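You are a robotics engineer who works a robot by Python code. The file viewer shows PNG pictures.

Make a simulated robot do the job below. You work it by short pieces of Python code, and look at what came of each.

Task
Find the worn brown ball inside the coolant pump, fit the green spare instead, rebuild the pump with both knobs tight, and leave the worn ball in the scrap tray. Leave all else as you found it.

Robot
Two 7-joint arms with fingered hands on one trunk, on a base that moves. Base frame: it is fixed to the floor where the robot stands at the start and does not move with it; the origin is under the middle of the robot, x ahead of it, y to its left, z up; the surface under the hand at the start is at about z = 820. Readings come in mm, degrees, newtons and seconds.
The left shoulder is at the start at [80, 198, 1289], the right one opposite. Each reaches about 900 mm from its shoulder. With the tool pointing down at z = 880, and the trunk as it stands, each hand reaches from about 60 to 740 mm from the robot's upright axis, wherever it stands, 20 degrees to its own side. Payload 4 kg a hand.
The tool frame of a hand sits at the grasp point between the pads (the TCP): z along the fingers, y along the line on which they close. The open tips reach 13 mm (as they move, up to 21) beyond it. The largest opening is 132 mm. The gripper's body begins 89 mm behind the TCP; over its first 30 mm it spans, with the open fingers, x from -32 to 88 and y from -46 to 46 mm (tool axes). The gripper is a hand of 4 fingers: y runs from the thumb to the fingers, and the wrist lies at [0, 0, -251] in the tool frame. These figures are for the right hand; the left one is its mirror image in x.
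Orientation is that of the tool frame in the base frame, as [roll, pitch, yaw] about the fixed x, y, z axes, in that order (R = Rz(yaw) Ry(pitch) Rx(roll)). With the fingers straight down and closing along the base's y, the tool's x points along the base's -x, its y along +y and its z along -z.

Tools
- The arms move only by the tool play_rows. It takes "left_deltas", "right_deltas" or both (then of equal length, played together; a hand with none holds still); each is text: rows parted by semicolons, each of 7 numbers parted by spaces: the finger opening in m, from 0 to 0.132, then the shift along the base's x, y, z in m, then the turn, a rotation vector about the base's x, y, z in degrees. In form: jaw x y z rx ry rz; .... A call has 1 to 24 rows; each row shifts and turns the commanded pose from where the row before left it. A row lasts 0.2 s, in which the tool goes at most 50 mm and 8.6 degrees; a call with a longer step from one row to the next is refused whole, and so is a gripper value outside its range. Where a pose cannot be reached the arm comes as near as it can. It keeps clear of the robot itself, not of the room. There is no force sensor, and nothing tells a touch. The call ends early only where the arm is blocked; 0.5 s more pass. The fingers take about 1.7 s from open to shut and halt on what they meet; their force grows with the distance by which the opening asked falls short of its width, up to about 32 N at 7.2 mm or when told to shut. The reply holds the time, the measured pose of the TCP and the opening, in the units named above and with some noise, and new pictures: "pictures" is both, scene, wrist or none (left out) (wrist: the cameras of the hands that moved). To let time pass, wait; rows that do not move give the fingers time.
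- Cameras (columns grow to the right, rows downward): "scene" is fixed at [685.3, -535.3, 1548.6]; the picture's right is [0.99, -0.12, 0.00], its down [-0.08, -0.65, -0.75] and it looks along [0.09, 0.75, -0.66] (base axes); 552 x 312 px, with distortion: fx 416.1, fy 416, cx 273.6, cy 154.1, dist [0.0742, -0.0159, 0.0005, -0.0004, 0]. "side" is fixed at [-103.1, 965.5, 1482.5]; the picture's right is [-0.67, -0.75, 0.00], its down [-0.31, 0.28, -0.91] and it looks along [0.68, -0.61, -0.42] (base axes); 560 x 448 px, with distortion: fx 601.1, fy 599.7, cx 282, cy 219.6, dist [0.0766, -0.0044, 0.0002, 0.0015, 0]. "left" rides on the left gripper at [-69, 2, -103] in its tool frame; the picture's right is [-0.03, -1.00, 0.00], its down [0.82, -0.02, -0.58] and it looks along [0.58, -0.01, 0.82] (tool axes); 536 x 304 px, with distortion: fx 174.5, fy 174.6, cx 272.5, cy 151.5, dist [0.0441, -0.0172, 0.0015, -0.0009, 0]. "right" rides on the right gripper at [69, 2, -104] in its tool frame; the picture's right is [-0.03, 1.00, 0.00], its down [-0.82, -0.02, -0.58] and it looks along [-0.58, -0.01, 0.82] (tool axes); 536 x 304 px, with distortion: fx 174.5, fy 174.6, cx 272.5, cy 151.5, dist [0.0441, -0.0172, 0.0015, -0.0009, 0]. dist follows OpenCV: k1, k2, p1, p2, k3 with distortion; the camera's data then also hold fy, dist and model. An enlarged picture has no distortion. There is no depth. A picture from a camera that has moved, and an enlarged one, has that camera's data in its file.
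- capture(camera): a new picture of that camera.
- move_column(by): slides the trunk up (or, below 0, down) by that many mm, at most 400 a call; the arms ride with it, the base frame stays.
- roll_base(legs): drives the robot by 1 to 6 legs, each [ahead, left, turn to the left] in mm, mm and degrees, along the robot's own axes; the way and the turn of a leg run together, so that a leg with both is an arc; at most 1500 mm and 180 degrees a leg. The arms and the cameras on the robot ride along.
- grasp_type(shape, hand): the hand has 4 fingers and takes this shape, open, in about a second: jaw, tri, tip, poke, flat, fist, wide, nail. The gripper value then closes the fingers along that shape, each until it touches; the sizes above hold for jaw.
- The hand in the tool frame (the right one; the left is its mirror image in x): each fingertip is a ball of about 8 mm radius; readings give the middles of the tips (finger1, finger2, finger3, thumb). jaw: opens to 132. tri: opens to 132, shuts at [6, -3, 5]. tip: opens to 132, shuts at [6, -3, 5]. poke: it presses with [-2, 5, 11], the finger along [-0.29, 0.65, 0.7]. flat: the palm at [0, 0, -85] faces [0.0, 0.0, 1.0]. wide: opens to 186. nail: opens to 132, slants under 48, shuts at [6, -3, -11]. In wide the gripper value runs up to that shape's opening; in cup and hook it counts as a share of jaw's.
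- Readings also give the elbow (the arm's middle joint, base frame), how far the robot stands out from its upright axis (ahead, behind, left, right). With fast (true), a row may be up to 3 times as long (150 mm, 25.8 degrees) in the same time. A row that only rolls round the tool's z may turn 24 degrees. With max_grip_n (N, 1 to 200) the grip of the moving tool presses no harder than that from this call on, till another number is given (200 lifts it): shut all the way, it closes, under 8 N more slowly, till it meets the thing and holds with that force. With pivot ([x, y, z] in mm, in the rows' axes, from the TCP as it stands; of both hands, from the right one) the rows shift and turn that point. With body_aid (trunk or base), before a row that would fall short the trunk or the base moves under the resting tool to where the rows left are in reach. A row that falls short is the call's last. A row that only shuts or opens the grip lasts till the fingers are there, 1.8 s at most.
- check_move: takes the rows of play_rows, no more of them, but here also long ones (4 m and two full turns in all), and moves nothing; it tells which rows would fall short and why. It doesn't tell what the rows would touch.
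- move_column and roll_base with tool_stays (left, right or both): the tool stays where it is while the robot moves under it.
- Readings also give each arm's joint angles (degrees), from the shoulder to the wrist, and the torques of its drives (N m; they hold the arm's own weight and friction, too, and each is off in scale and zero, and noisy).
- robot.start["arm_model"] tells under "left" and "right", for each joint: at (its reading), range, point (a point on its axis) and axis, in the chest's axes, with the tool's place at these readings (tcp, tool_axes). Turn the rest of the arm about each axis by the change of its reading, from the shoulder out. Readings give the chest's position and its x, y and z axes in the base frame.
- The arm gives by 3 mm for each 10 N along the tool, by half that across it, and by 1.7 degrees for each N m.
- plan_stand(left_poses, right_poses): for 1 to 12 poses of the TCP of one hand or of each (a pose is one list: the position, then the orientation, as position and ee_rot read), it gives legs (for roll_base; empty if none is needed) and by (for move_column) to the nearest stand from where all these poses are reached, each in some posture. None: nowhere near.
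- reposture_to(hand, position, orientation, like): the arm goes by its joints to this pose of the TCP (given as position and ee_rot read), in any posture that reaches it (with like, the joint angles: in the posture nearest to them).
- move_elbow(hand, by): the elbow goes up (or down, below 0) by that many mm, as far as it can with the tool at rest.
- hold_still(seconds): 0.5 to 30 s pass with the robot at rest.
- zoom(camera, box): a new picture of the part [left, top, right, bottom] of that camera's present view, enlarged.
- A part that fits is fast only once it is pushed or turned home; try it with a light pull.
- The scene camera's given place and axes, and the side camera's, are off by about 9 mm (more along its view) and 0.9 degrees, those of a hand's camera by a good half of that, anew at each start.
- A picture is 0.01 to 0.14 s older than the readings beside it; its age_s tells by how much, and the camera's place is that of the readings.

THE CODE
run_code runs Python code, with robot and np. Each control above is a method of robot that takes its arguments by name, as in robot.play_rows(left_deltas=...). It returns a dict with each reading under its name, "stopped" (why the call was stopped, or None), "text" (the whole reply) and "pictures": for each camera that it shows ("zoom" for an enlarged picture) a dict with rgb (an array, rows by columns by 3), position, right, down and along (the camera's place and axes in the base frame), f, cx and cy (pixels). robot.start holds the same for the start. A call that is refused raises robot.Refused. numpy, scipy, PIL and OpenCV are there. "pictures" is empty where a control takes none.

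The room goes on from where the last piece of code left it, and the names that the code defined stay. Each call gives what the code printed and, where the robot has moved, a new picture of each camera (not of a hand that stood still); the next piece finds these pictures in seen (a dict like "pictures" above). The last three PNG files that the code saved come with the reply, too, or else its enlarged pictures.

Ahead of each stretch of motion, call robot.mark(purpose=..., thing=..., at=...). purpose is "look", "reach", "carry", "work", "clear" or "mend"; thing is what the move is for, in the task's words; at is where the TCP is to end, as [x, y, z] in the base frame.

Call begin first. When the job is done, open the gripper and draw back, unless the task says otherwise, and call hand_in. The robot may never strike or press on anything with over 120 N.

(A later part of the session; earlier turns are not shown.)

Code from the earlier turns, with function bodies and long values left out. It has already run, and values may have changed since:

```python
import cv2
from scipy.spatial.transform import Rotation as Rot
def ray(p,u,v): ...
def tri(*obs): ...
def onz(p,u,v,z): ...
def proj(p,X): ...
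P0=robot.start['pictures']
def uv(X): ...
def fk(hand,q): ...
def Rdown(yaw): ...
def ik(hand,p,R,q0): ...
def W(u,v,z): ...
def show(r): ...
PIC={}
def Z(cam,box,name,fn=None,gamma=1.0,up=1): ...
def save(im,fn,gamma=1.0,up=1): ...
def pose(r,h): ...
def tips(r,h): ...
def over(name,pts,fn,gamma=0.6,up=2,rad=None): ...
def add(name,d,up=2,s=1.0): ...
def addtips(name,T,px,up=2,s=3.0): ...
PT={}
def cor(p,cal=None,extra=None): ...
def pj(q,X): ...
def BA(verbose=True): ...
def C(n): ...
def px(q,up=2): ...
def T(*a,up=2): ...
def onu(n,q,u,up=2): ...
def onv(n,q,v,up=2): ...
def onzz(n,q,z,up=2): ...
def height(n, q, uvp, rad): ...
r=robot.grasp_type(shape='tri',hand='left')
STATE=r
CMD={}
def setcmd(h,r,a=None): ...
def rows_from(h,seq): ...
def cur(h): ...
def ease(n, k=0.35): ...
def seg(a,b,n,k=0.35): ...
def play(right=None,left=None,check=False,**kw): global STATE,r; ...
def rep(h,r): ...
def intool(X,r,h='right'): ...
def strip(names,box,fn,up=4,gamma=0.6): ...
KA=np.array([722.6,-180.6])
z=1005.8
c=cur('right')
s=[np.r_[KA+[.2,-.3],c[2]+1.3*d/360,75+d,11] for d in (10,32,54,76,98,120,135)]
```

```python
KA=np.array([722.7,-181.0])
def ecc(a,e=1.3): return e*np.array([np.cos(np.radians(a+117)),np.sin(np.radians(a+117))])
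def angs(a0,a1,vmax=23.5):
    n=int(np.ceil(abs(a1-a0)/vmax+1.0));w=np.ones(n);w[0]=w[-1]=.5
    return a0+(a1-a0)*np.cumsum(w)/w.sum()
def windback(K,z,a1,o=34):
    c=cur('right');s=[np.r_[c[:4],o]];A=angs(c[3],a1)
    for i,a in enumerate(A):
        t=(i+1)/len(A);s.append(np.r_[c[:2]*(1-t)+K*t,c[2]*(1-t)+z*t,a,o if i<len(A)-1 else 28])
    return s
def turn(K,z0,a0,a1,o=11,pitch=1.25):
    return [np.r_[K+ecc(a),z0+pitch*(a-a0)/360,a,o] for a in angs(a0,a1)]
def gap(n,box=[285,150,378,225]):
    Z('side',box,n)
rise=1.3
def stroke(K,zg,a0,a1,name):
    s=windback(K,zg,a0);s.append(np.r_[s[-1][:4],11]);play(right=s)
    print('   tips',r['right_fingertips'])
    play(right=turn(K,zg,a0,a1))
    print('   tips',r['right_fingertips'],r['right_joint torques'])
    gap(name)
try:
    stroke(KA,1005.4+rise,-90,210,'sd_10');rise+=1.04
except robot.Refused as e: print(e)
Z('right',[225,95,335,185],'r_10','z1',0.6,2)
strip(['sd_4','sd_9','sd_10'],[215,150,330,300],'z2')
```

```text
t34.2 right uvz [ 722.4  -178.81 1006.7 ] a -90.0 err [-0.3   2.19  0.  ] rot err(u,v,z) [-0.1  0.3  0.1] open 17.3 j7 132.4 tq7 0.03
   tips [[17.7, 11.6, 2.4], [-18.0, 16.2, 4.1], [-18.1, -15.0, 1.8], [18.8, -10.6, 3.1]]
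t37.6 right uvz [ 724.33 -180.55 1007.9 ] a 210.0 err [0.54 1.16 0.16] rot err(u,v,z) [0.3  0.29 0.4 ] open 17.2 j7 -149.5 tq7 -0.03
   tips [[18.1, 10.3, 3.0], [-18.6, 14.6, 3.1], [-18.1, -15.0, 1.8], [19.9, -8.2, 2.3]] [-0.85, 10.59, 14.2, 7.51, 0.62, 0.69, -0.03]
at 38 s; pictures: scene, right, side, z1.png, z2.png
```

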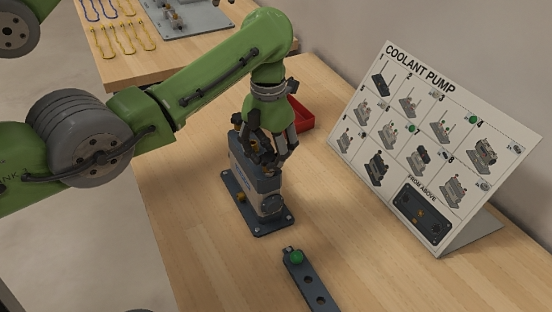

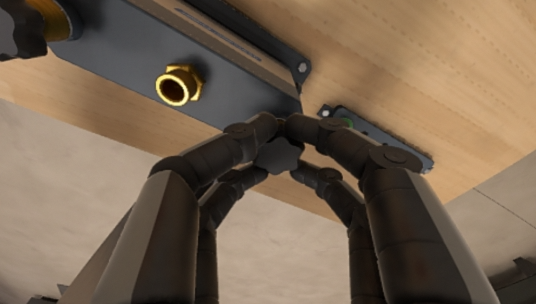

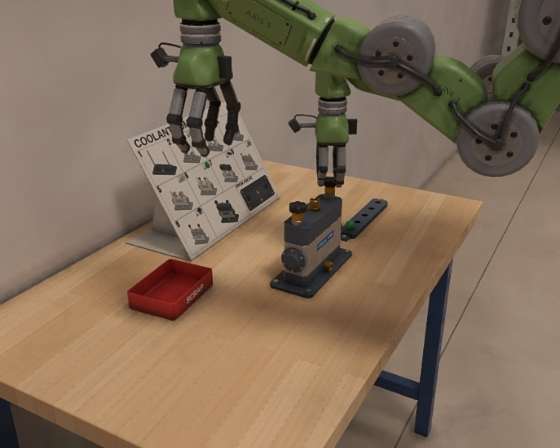

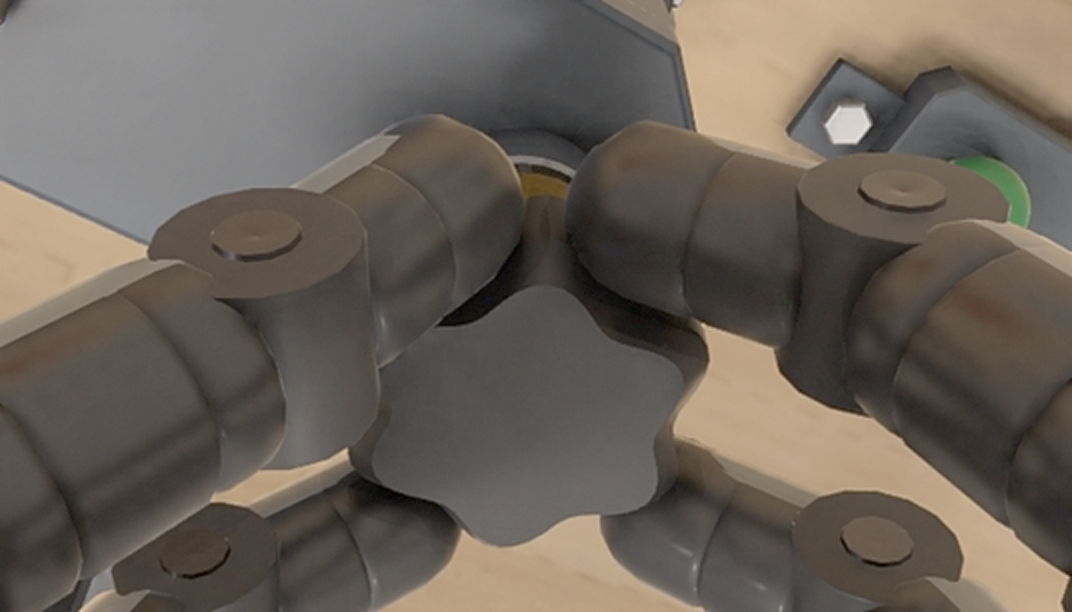

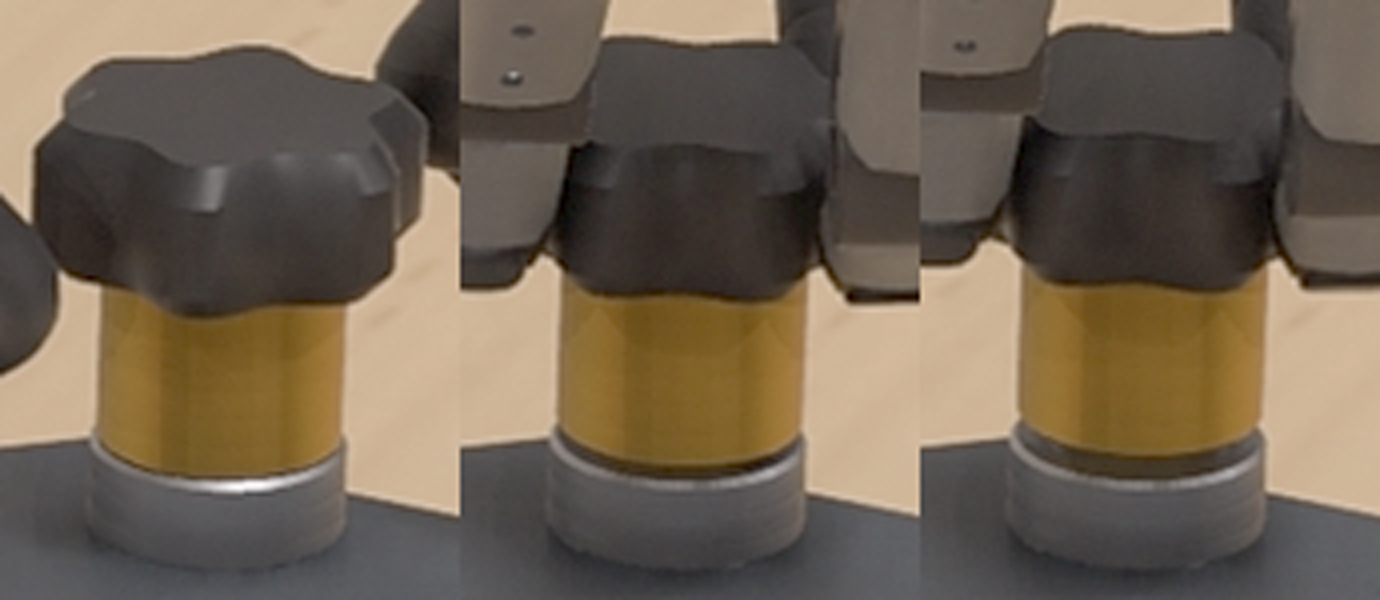

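```python
def brass_bottom(n,K):
    # height of the lower edge of the knob's brass sleeve, from the side camera
    q=C(n);o=q['position'];c=W(*K,0);d=(o-c);d[2]=0;d/=np.linalg.norm(d)
    zs=np.arange(968,1000,0.05);im=PIC[n]['rgb'].astype(np.float32)
    y=(im[...,0]-im[...,2])
    prof=0
    for off in(-15,-8,0,8,15):
        dd=Rot.from_rotvec([0,0,np.radians(off)]).apply(d)
        pts=np.array([pj(q,c+11.1*dd+[0,0,z]) for z in zs],np.float32)
        prof=prof+cv2.remap(y,pts[None,:,0],pts[None,:,1],cv2.INTER_LINEAR)[0]
    prof/=5;hi=np.percentile(prof,85);lo=np.percentile(prof,10)
    i=np.argmax(prof>(hi*.6+lo*.4));return zs[i]
for n in ['sd_top0','sd_4','sd_6','sd_7','sd_8','sd_9','sd_10']: print(n,brass_bottom(n,KA))
def turn(K,z0,a0,a1,o=11,pitch=1.25,extra=0):
    return [np.r_[K+ecc(a),z0+pitch*(a-a0)/360+extra*(a-a0)/(a1-a0),a,o] for a in angs(a0,a1)]
def stroke(K,zg,a0,a1,name,extra=1.5,box=[285,150,378,225]):
    s=windback(K,zg,a0);s.append(np.r_[s[-1][:4],11]);play(right=s)
    play(right=turn(K,zg,a0,a1,extra=extra))
    print('   tips',r['right_fingertips'],r['right_joint torques'])
    gap(name,box);print('   brass bottom',brass_bottom(name,K))
KA=np.array([722.6,-181.3])
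stroke(KA,1004.8+rise,-90,210,'sd_11');rise+=1.04
Z('right',[225,95,335,185],'r_11','z1',0.6,2)
strip(['sd_4','sd_10','sd_11'],[215,130,330,300],'z2')
```

```text
sd_top0 975.4999999999932
sd_4 975.5499999999931
sd_6 975.649999999993
sd_7 975.649999999993
sd_8 975.9499999999928
sd_9 976.6499999999921
sd_10 977.6499999999912
t42.9 right uvz [ 723.76 -180.98 1006.7 ] a -90.0 err [ 1.16  0.32 -0.44] rot err(u,v,z) [-0.3  0.4  0.1] open 20.4 j7 131.4 tq7 -0.04
t46.2 right uvz [ 723.25 -180.91 1007.5 ] a 210.0 err [-0.44  1.1  -2.18] rot err(u,v,z) [0.02 0.36 0.1 ] open 20.2 j7 -149.3 tq7 0.05
   tips [[17.9, 10.8, 3.0], [-17.3, 14.5, 3.3], [-18.0, -13.3, 3.0], [20.5, -10.6, 1.2]] [-0.26, 14.12, 17.14, 9.83, 0.02, -0.31, 0.05]
   brass bottom 978.6499999999903
at 46 s; pictures: scene, right, side, z1.png, z2.png
```

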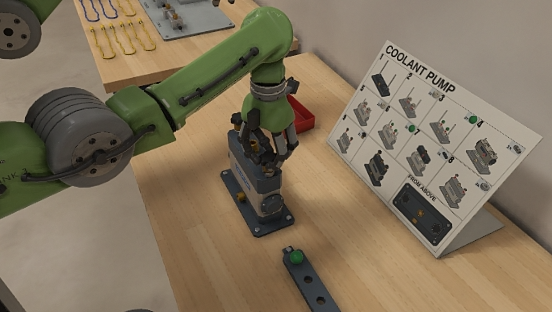

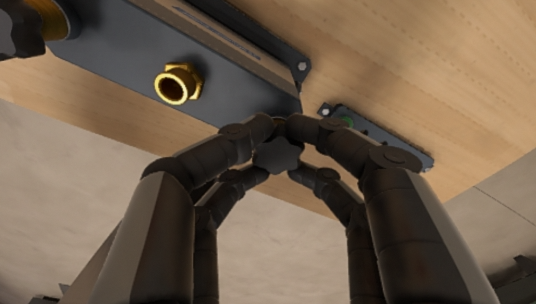

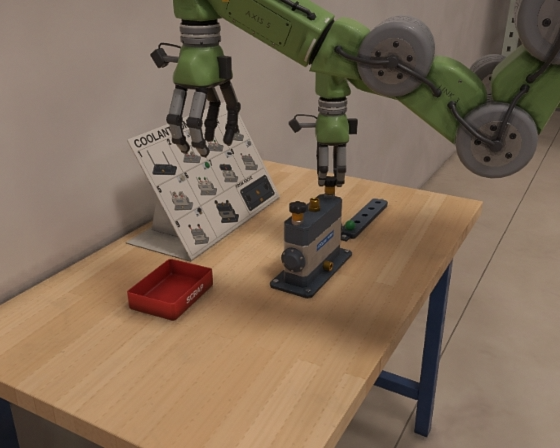

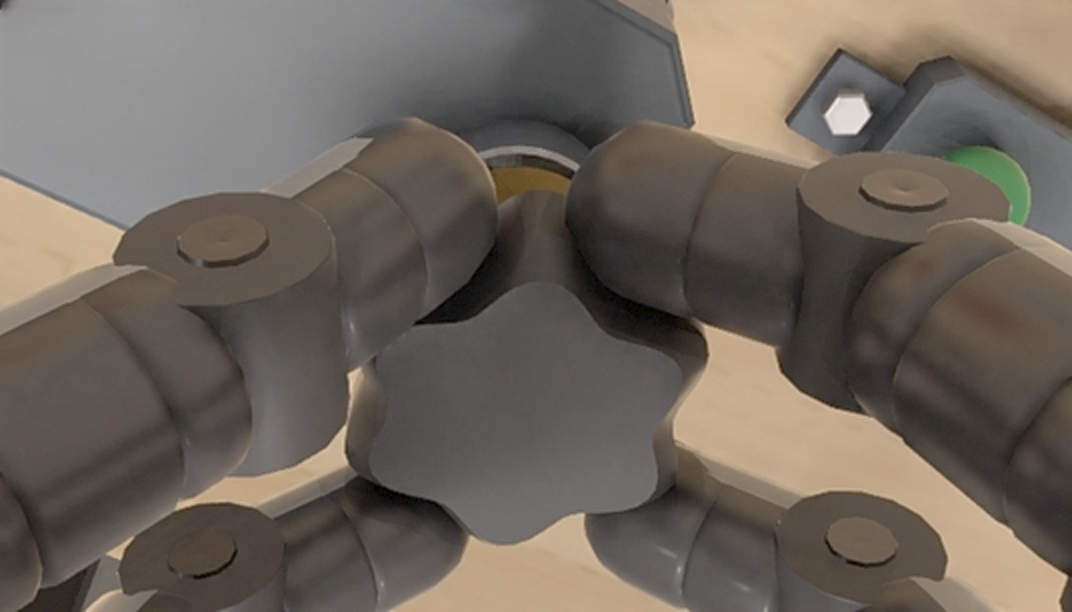

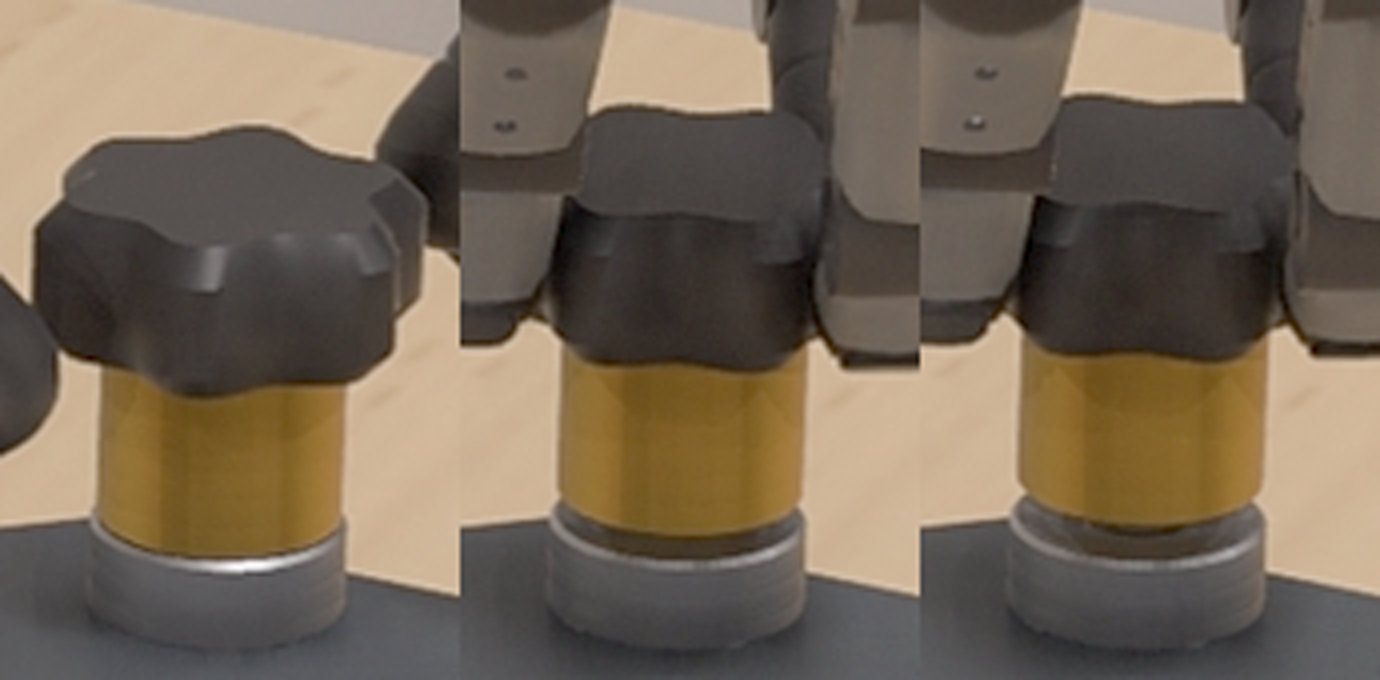

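```python
last=brass_bottom('sd_11',KA);k=12
for i in range(3):
    n='sd_%d'%k;k+=1
    stroke(KA,1005.0+(last-975.5),-90,210,n)
    b=brass_bottom(n,KA);d=b-last;last=b
    if r['stopped'] or abs(d-1.04)>0.45 or r['right_opening']<14: print('change',d);break
Z('right',[225,95,335,185],'r_12','z1',0.6,2)
strip(['sd_4','sd_11',n],[215,110,330,300],'z2')
```

```text
t51.5 right uvz [ 722.17 -179.16 1008.5 ] a -90.0 err [-0.43  2.14  0.35] rot err(u,v,z) [-0.3  0.4 -0. ] open 18.9 j7 131.9 tq7 0.0
t54.9 right uvz [ 723.42 -182.24 1009.8 ] a 210.0 err [-0.27 -0.24 -0.89] rot err(u,v,z) [ 0.11  0.41 -0.  ] open 18.1 j7 -150.5 tq7 0.05
   tips [[17.9, 12.4, 3.3], [-18.1, 15.1, 4.5], [-18.0, -13.3, 3.0], [19.4, -9.9, 2.1]] [-0.67, 12.42, 15.9, 8.79, -0.02, -0.23, 0.05]
   brass bottom 979.6999999999894
t60.2 right uvz [ 721.64 -180.98 1008.5 ] a -90.0 err [-0.96  0.32 -0.7 ] rot err(u,v,z) [0.  0.2 0.2] open 17.8 j7 133.2 tq7 0.0
t64.1 right uvz [ 724.06 -179.82 1011.1 ] a 210.0 err [ 0.37  2.19 -0.64] rot err(u,v,z) [-0.19  0.12 -0.2 ] open 17.4 j7 -149.3 tq7 -0.03
   tips [[18.3, 14.6, 3.0], [-18.6, 15.6, 4.7], [-18.5, -12.6, 2.8], [20.1, -9.4, 4.1]] [0.03, 10.27, 13.01, 6.56, -0.07, -0.13, -0.03]
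   brass bottom 983.4999999999859
change 3.799999999996544
at 64 s; pictures: scene, right, side, z1.png, z2.png
```

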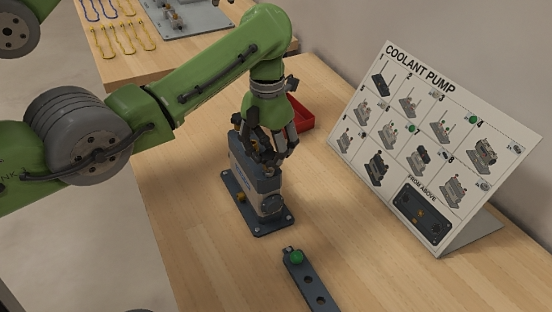

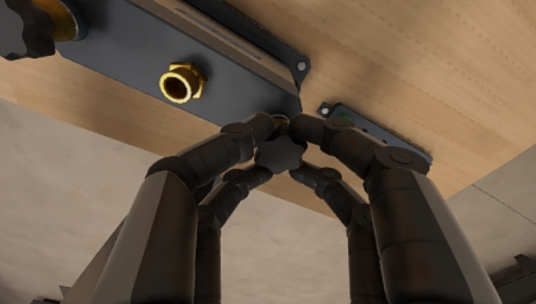

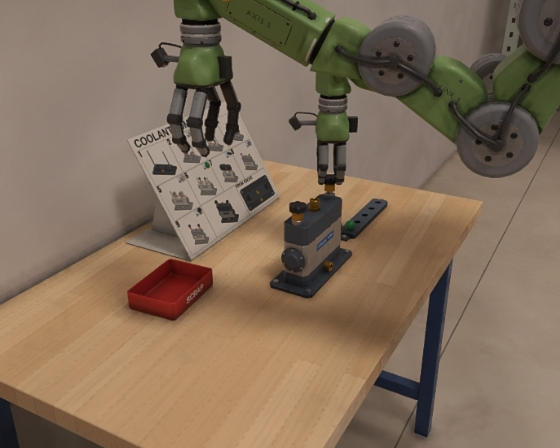

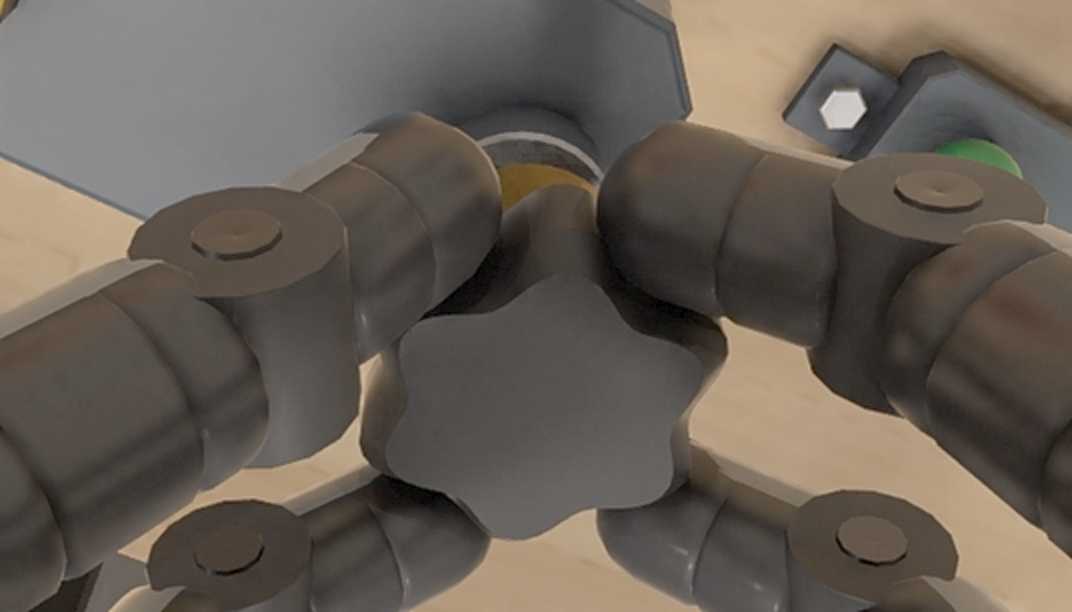

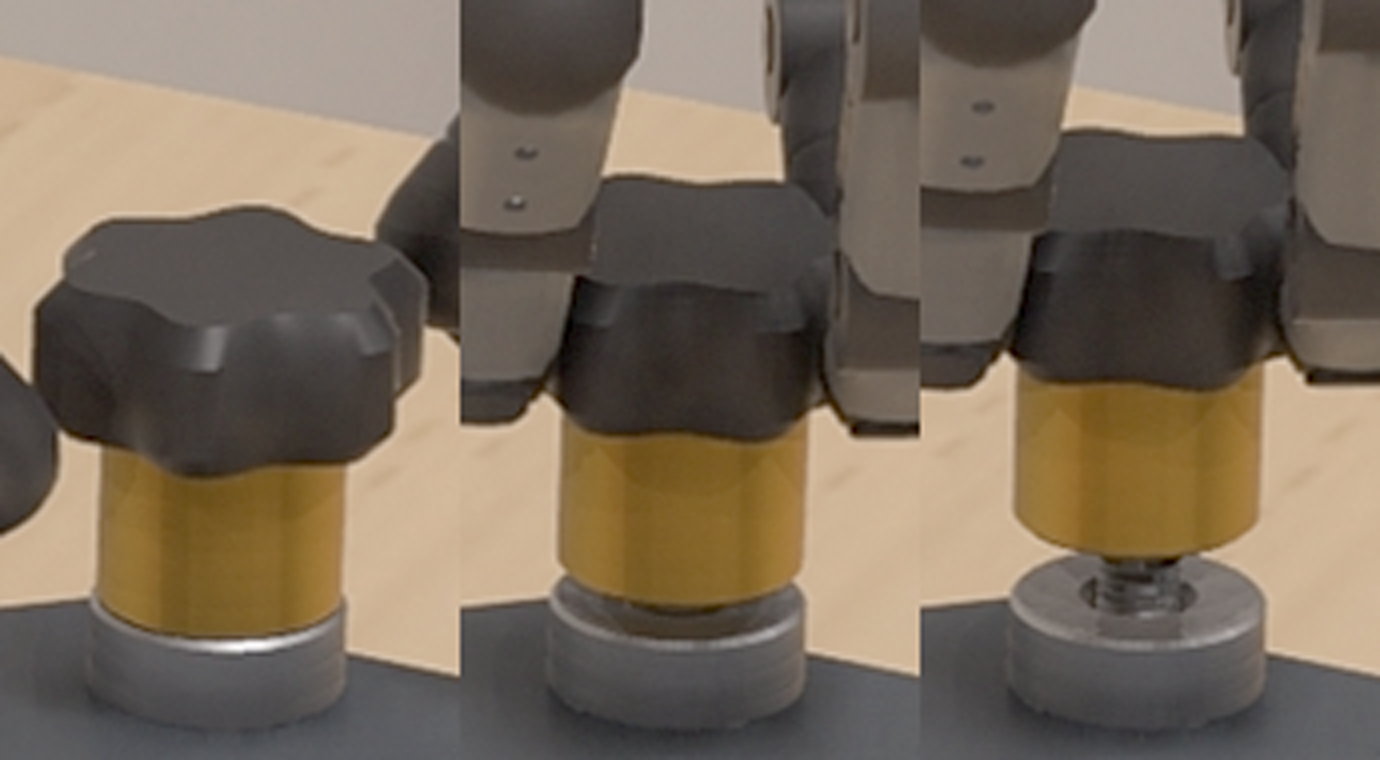

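```python
print('plate bottom corner',T(('sc_bot0',(516,583)),('sd_bot0',(1029,378))),T(('sc_bot0',(243,95)),('sd_bot0',(571,859))))
print('plate top corner',T(('sc_bot0',(514,567)),('sd_bot0',(1029,350))),T(('sc_bot0',(241,76)),('sd_bot0',(572,829))))
PA=np.array([585.,-215.])
robot.mark(purpose='carry',thing='right knob to the bench',at=list(W(*PA,847)))
c=cur('right')
play(right=[c+[0,0,d,0,0] for d in (3,8,16,26,32)])
Z('side',[285,150,378,225],'sd_15','z1',0.6,2)
Z('scene',[225,130,317,182],'sc_15','z2',0.6,2)
```

```text
plate bottom corner (array([ 672.21, -208.31,  820.95]), [0.2, 0.2]) (array([673.6 ,  -2.39, 820.11]), [0.2, 0.2])
plate top corner (array([ 672.22, -207.9 ,  827.48]), [0.0, 0.0]) (array([673.58,  -1.57, 827.12]), [0.2, 0.2])
t65.5 right uvz [ 722.82 -180.02 1044.1 ] a 210.0 err [-0.87  1.99  0.36] rot err(u,v,z) [-0.14  0.04 -0.1 ] open 17.5 j7 -155.3 tq7 0.01
at 66 s; pictures: scene, right, side, z1.png, z2.png
```

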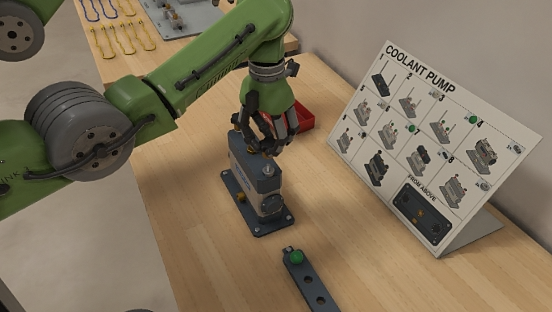

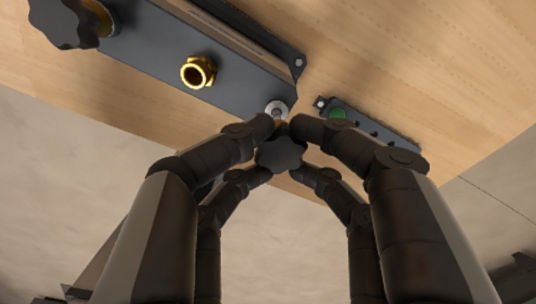

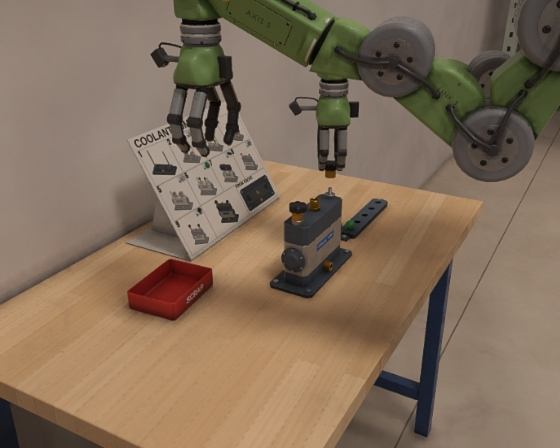

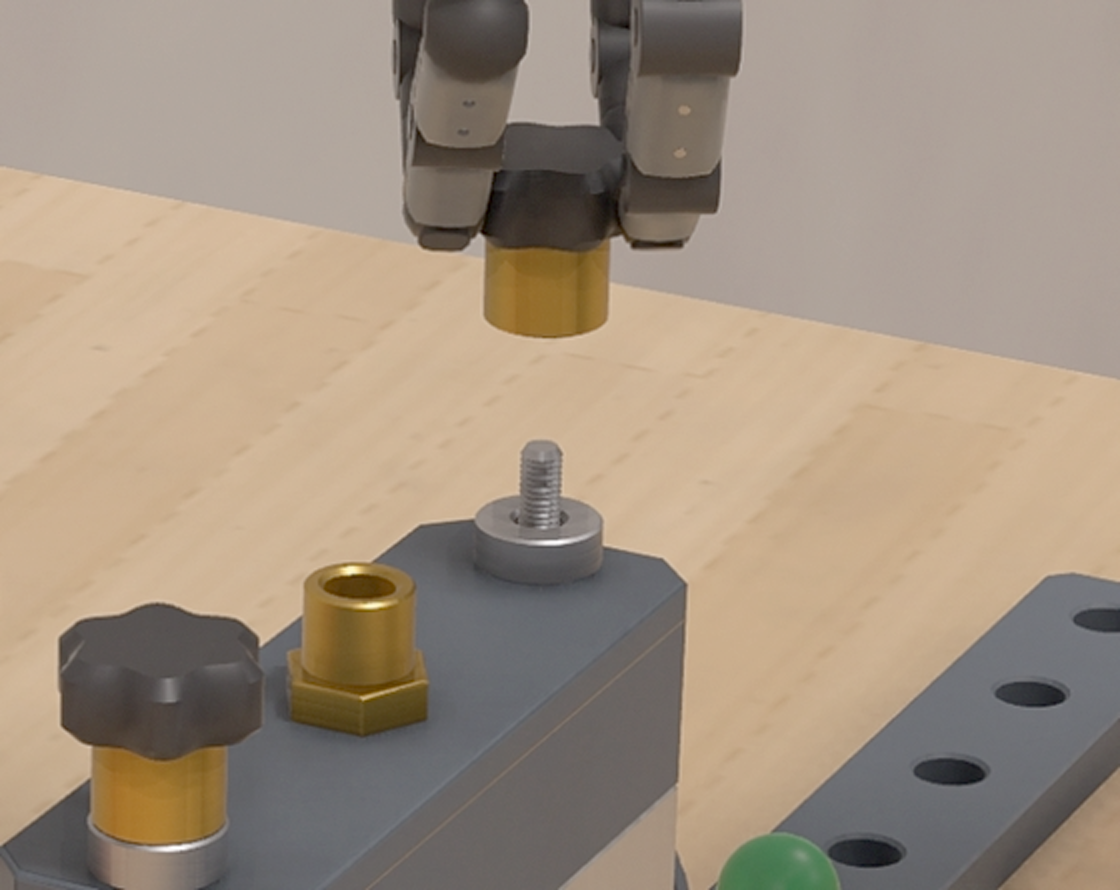

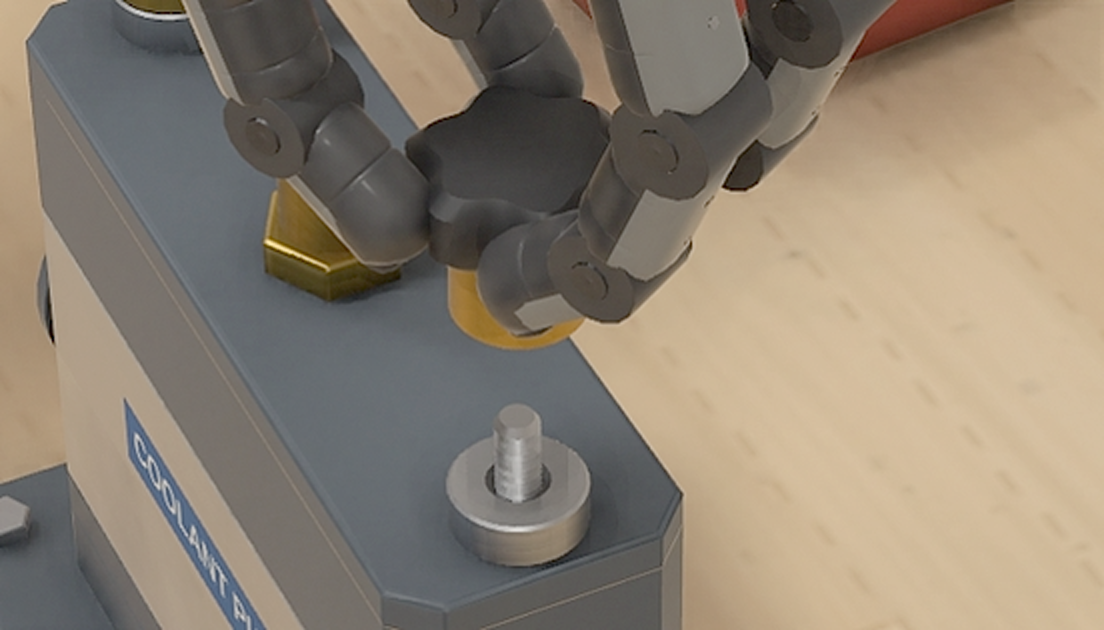

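```python
from scipy.interpolate import BSpline
def sync(h): CMD[h]['p']=uv(np.array(STATE[h+'_position']))
def path(ctrl,n=None,vmax=42,wmax=8.4,k=0.25):
    # smooth path (clamped B-spline) through control points [u,v,z,a,opening]
    P=np.array(ctrl,float);m=len(P);d=min(2 if m<5 else 3,m-1)
    t=np.r_[np.zeros(d),np.linspace(0,1,m-d+1),np.ones(d)]
    S=BSpline(t,P,d)(np.linspace(0,1,600))
    ds=np.maximum(np.linalg.norm(np.diff(S[:,:3],axis=0),axis=1)/vmax,np.abs(np.diff(S[:,3]))/wmax)+1e-6
    L=np.r_[0,np.cumsum(ds)]
    nn=n or max(2,int(np.ceil(L[-1])))
    while True:
        e=ease(nn,k)
        if np.diff(np.r_[0,e]).max()*L[-1]<=1.0 or n: break
        nn+=1
    return [np.array([np.interp(s*L[-1],L,S[:,j]) for j in range(5)]) for s in e]
print('rod tip A',T(('sd_15',(541,445)),('sc_15',(517,417))))
sync('right');c=cur('right')
ctrl=[c,[660,-190,1046,175,11],[590,-212,1000,130,11],[*PA,920,90,11],[*PA,853,90,11]]
s=path(ctrl);print(len(s));print(np.array(s).round())
play(right=s,check=True)
```

```text
rod tip A (array([ 722.63, -180.83,  989.49]), [0.1, 0.1])
19
[[ 719. -181. 1044.  208.   11.]
 [ 712. -182. 1044.  204.   11.]
 [ 703. -183. 1044.  199.   11.]
 [ 690. -186. 1043.  192.   11.]
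 [ 677. -188. 1040.  183.   11.]
 [ 663. -191. 1037.  175.   11.]
 [ 651. -194. 1032.  167.   11.]
 [ 639. -197. 1025.  159.   11.]
 [ 628. -200. 1017.  151.   11.]
 [ 618. -203. 1008.  143.   11.]
 [ 610. -206.  997.  135.   11.]
 [ 603. -208.  985.  127.   11.]
 [ 597. -210.  971.  119.   11.]
 [ 592. -212.  956.  111.   11.]
 [ 589. -213.  936.  103.   11.]
 [ 586. -214.  909.   95.   11.]
 [ 585. -215.  882.   91.   11.]
 [ 585. -215.  863.   90.   11.]
 [ 585. -215.  853.   90.   11.]]
every row is in reach
right fingertips at the last pose, as now bent (base frame): [[616.0, -32.0, 850.0], [603.0, 1.0, 849.0], [629.0, 10.0, 850.0], [639.0, -26.0, 851.0]]
at 66 s; pictures: scene, side
```

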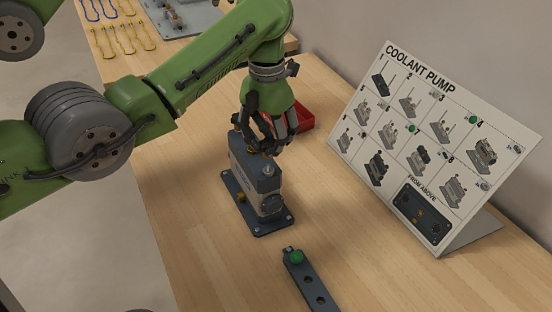

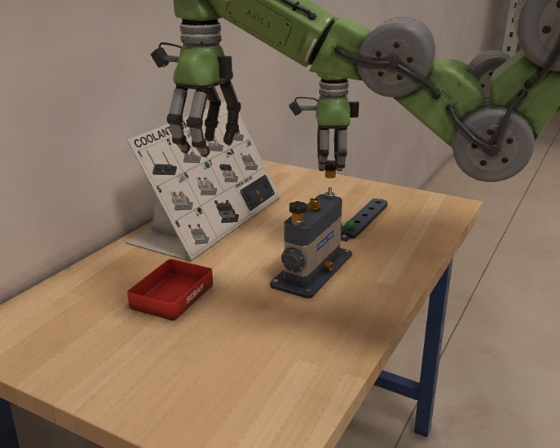

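```python
play(right=s)
print(r['right_joint angles'],r['right_joint torques'],r['chest position'])
def boxat(cam,X,w=93,h=None):
    p=P0[cam];q=proj(cor(dict(p,cam=cam)),X);H,Wd=p['rgb'].shape[:2];h=h or w*H/Wd
    x0=int(np.clip(q[0]-w/2,0,Wd-w));y0=int(np.clip(q[1]-h/2,0,H-h));return [x0,y0,x0+int(w),y0+int(round(h))]
Z('side',boxat('side',W(*PA,840)),'sd_16','z1',0.6,2)
Z('scene',boxat('scene',W(*PA,840)),'sc_16','z2',0.6,2)
```

```text
t69.7 right uvz [ 584.14 -215.69  852.1 ] a 90.0 err [-0.86 -0.69 -0.9 ] rot err(u,v,z) [-0.1 -0.1  0.1] open 17.6 j7 -25.1 tq7 0.07
[-17.9, -30.4, 44.3, 86.1, 136.4, 124.4, -25.1] [-0.51, 2.86, 8.8, 6.61, -0.08, -0.14, 0.07] [245.8, -31.8, 1385.4]
at 70 s; pictures: scene, right, side, z1.png, z2.png
```

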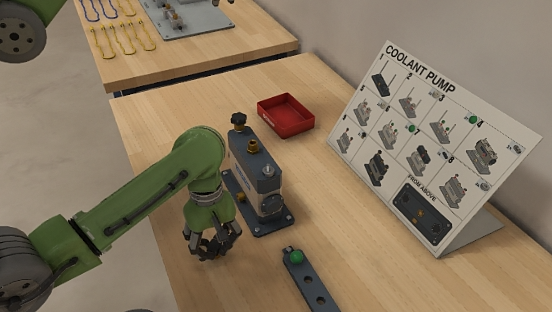

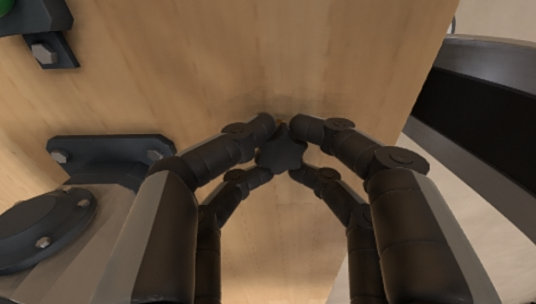

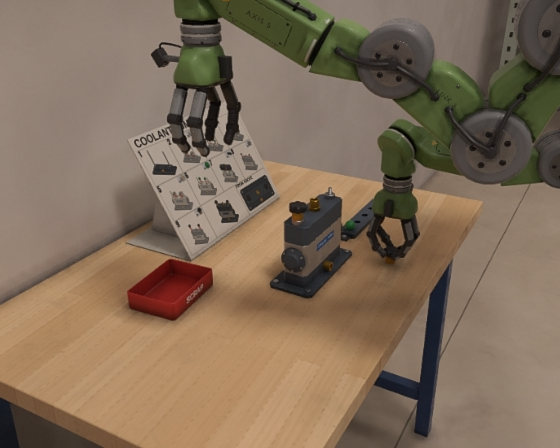

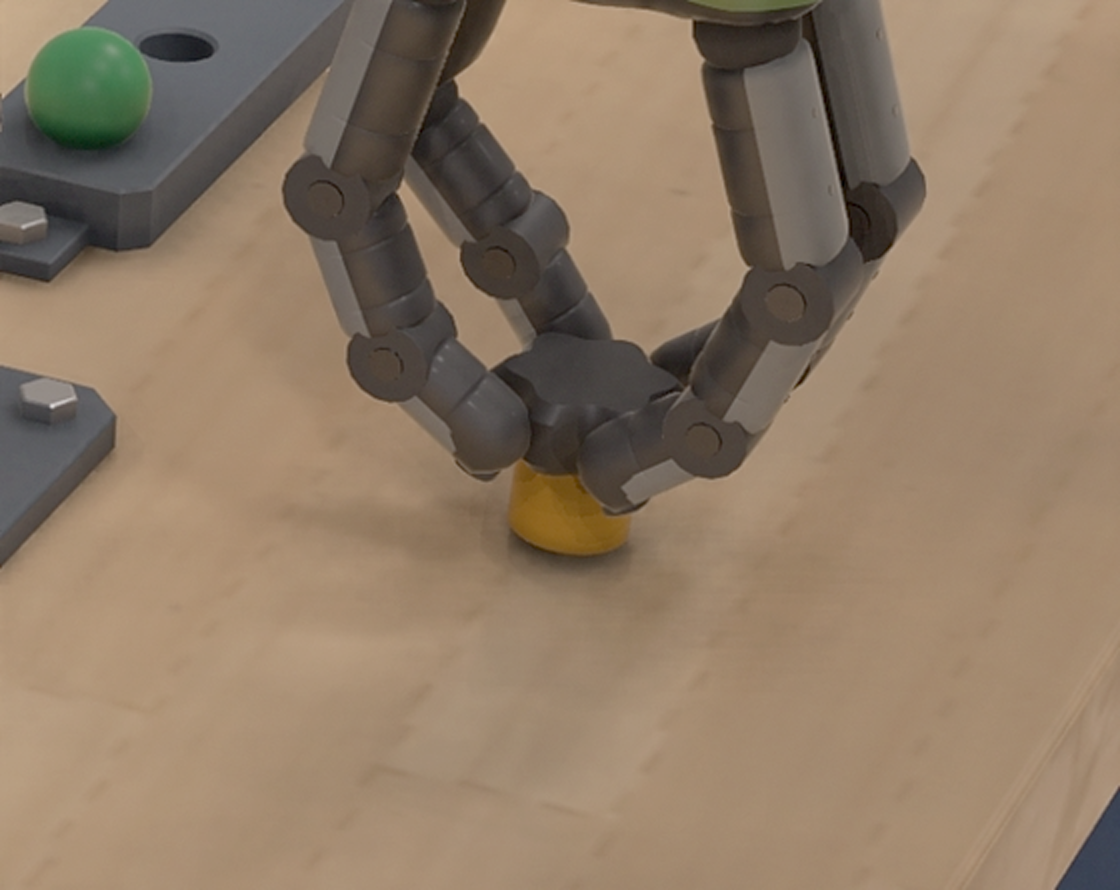

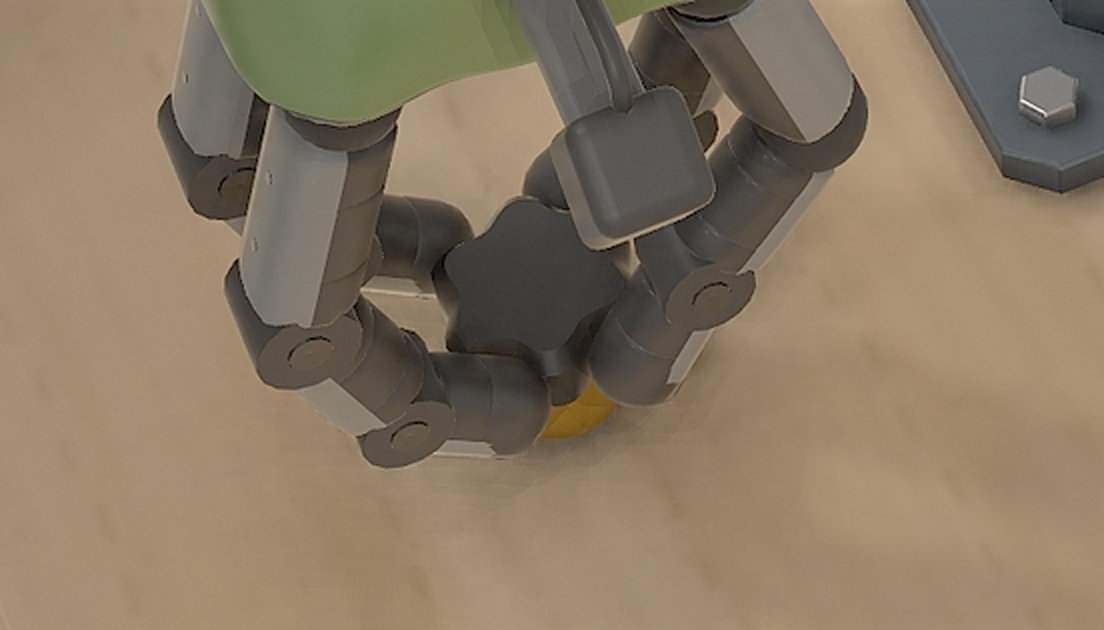

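```python
sync('right');c=cur('right')
play(right=[c+[0,0,-3,0,0],c+[0,0,-5.2,0,0]])
print(r['right_joint torques']);GA=dict(p=uv(np.array(r['right_position'])),a=90)
robot.mark(purpose='clear',thing='right knob',at=list(W(*PA,900)))
c=cur('right');s=[np.r_[c[:4],24],np.r_[c[:4],38]];play(right=s)
Z('right',[225,95,335,185],'r_17','z1',0.6,2)
KB=np.array([723.7,-30.5])
robot.mark(purpose='reach',thing='left knob',at=list(W(*KB,1005)))
c=cur('right')
ctrl=[c,[c[0],c[1],930,80,40],[600,-160,1030,25,42],[690,-60,1065,-45,44],[*KB,1040,-60,44]]
s=path(ctrl,k=0.15);print(len(s));print(np.array(s).round()[::2])
play(right=s)
print(r['right_joint angles'],r['chest position'])
Z('right',[215,60,345,170],'r_18','z2',0.6,2)
Z('side',boxat('side',W(*PA,840)),'sd_18','z3',0.6,2)
```

```text
t70.6 right uvz [ 583.15 -216.08  848.9 ] a 90.0 err [-0.99 -0.4   2.  ] rot err(u,v,z) [-0.1 -0.2  0.1] open 17.6 j7 -24.8 tq7 -0.02
[0.05, 2.56, 7.25, 4.83, -0.19, -0.16, -0.02]
t71.8 right uvz [ 583.34 -216.47  847.7 ] a 90.0 err [-0.8  -0.78  0.8 ] rot err(u,v,z) [-0.1  0.   0.3] open 37.4 j7 -24.5 tq7 0.03
21
[[ 584. -215.  859.   88.   38.]
 [ 587. -208.  915.   76.   40.]
 [ 593. -193.  956.   60.   41.]
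 [ 602. -176.  985.   44.   41.]
 [ 613. -157. 1006.   28.   42.]
 [ 627. -137. 1023.   12.   42.]
 [ 643. -116. 1037.   -4.   43.]
 [ 662.  -93. 1047.  -21.   43.]
 [ 684.  -69. 1052.  -37.   44.]
 [ 709.  -44. 1048.  -52.   44.]
 [ 724.  -31. 1040.  -60.   44.]]
t76.5 right uvz [ 722.82  -29.67 1039.7 ] a -60.0 err [-0.88  0.83 -0.3 ] rot err(u,v,z) [-0.2   0.35  0.2 ] open 41.5 j7 111.1 tq7 0.03
[-33.1, 20.8, 33.7, 62.9, 107.7, 162.0, 111.1] [246.9, -30.2, 1409.7]
at 76 s; pictures: scene, right, side, z1.png, z2.png, z3.png
```

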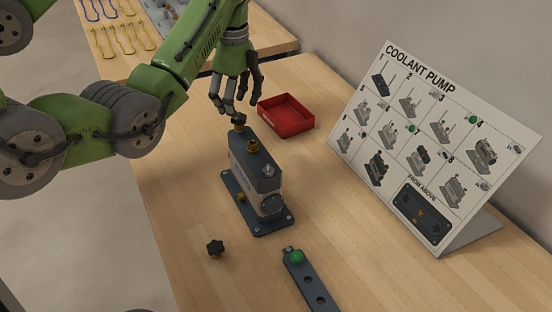

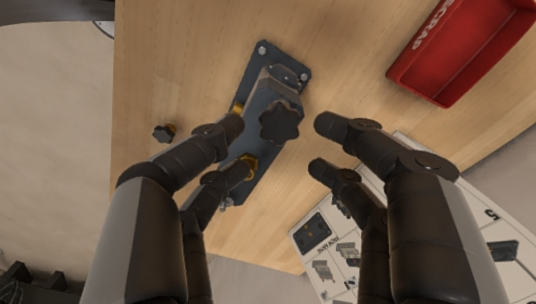

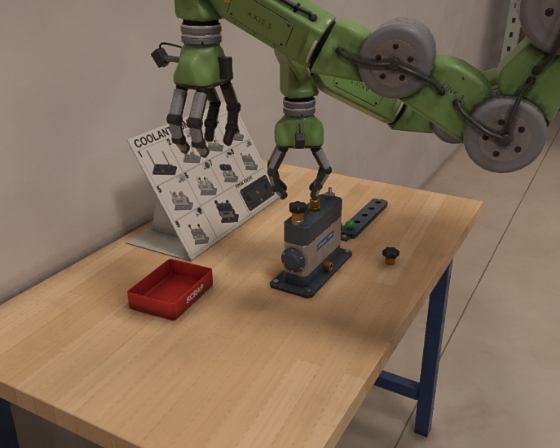

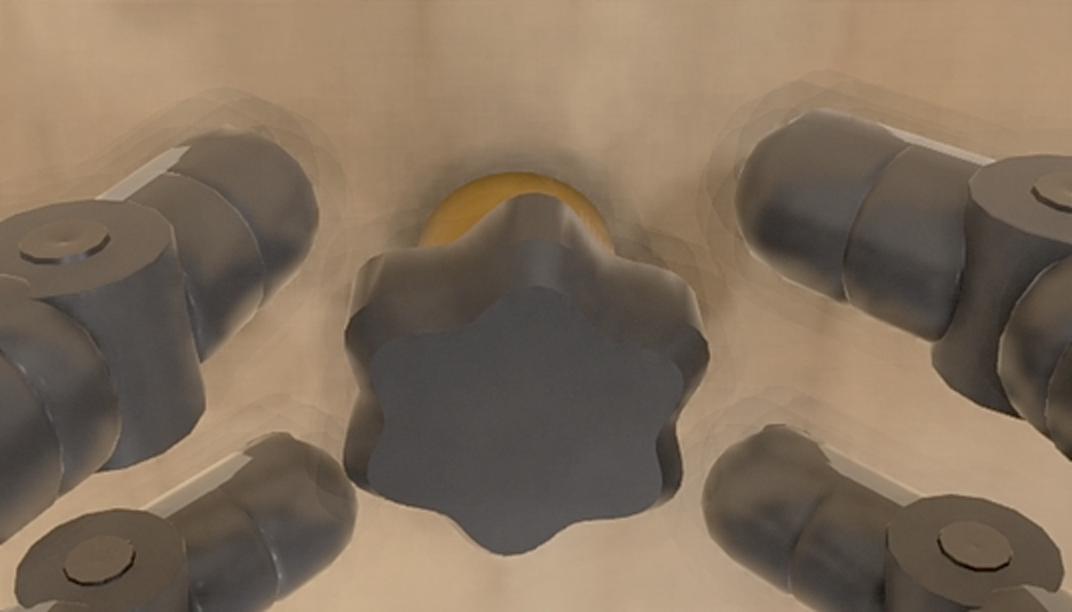

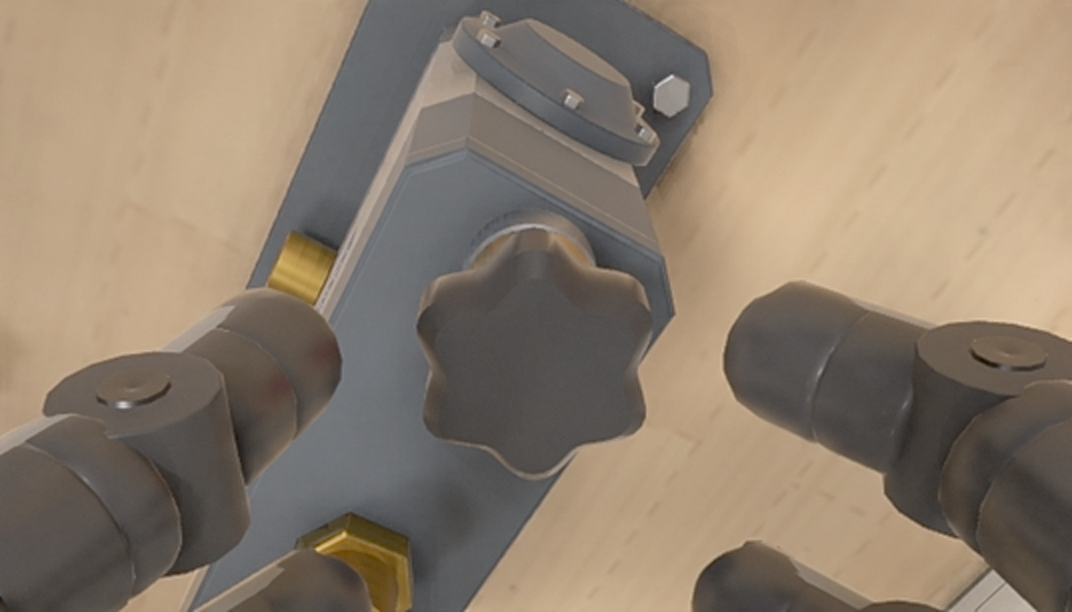

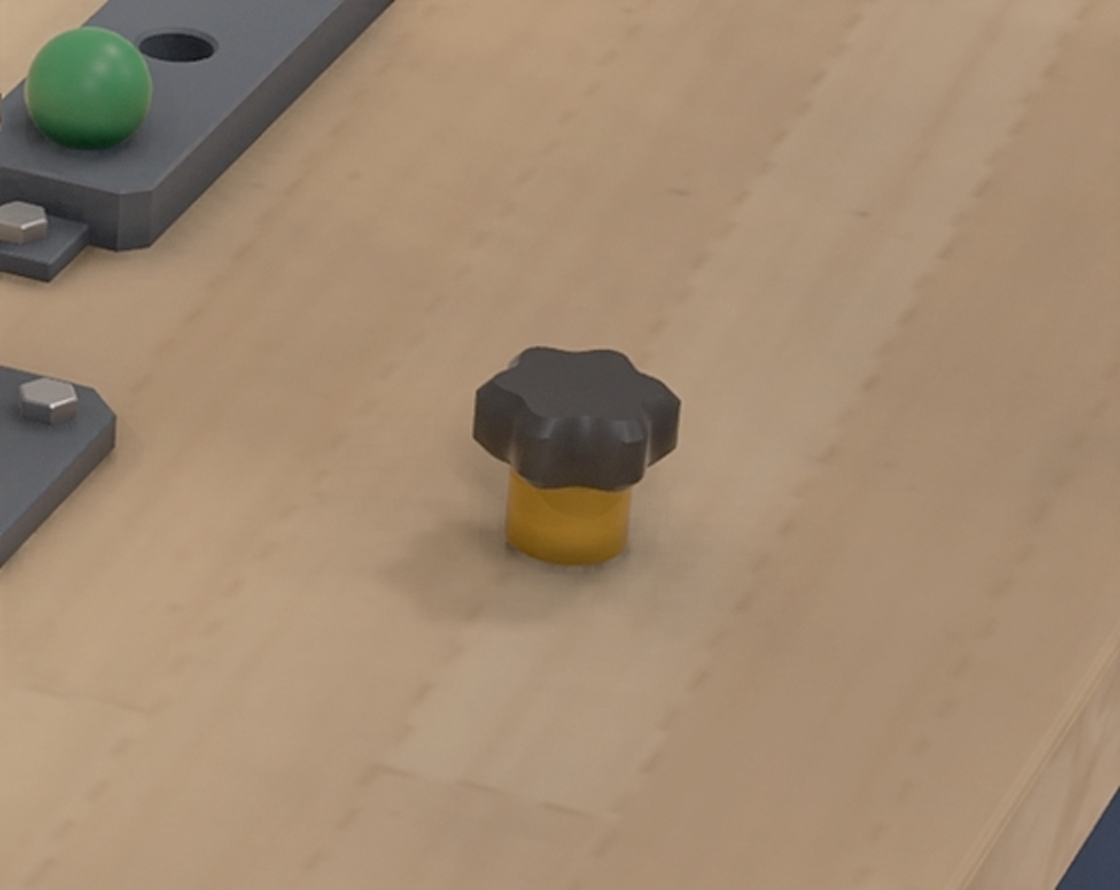

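```python
add('r_18',dict(kB=(536,376),BL=(672,95)))
BA(False);print(uv(PT['kB']),uv(PT['kA']),uv(PT['out']),onzz('r_18',(536,376),1007.6))
KB=uv(PT['kB'])[:2];sync('right');c=cur('right')
s=seg(c,np.r_[KB,1005.0,-60,30],4)+[np.r_[KB,1005.0,-60,11]]
play(right=s);print(r['right_fingertips'])
robot.mark(purpose='work',thing='unscrew left knob',at=list(W(*KB,1010)))
s=[np.r_[KB+ecc(-60+d,.7),1005+1.25*d/360,-60+d,11] for d in (4,11,22,38,55,70)]
play(right=s);print(r['right_fingertips'],r['right_joint torques'])
BOXB=[252,168,345,243]
Z('right',[225,95,335,185],'r_19','z1',0.6,2)
Z('side',BOXB,'sd_19','z2',0.6,2)
print(brass_bottom('sd_top0',KB),brass_bottom('sd_19',KB))
```

```text
[ 723.56  -28.19 1007.6 ] [ 722.54 -180.69 1007.49] [ 723.01 -105.12  989.6 ] [ 723.75  -27.94 1007.6 ]
t79.3 right uvz [ 725.27  -28.09 1003.5 ] a -60.0 err [ 1.72  0.1  -1.5 ] rot err(u,v,z) [-0.16  0.48  0.4 ] open 18.2 j7 119.7 tq7 0.07
[[18.2, 11.0, 2.5], [-18.3, 12.1, 3.2], [-17.5, -14.3, 4.0], [18.9, -12.3, 2.7]]
t80.9 right uvz [ 724.96  -27.77 1001.8 ] a 10.0 err [ 1.83 -0.14 -3.44] rot err(u,v,z) [-0.69  0.49  0.1 ] open 9.4 j7 54.8 tq7 -0.04
[[17.7, 7.7, 3.1], [-17.2, 4.3, 1.7], [-17.7, -7.3, 2.6], [19.6, -5.0, 1.7]] [0.43, 24.73, 21.13, 12.2, -0.47, -0.67, -0.04]
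975.699999999993 975.749999999993
at 81 s; pictures: scene, right, side, z1.png, z2.png
```

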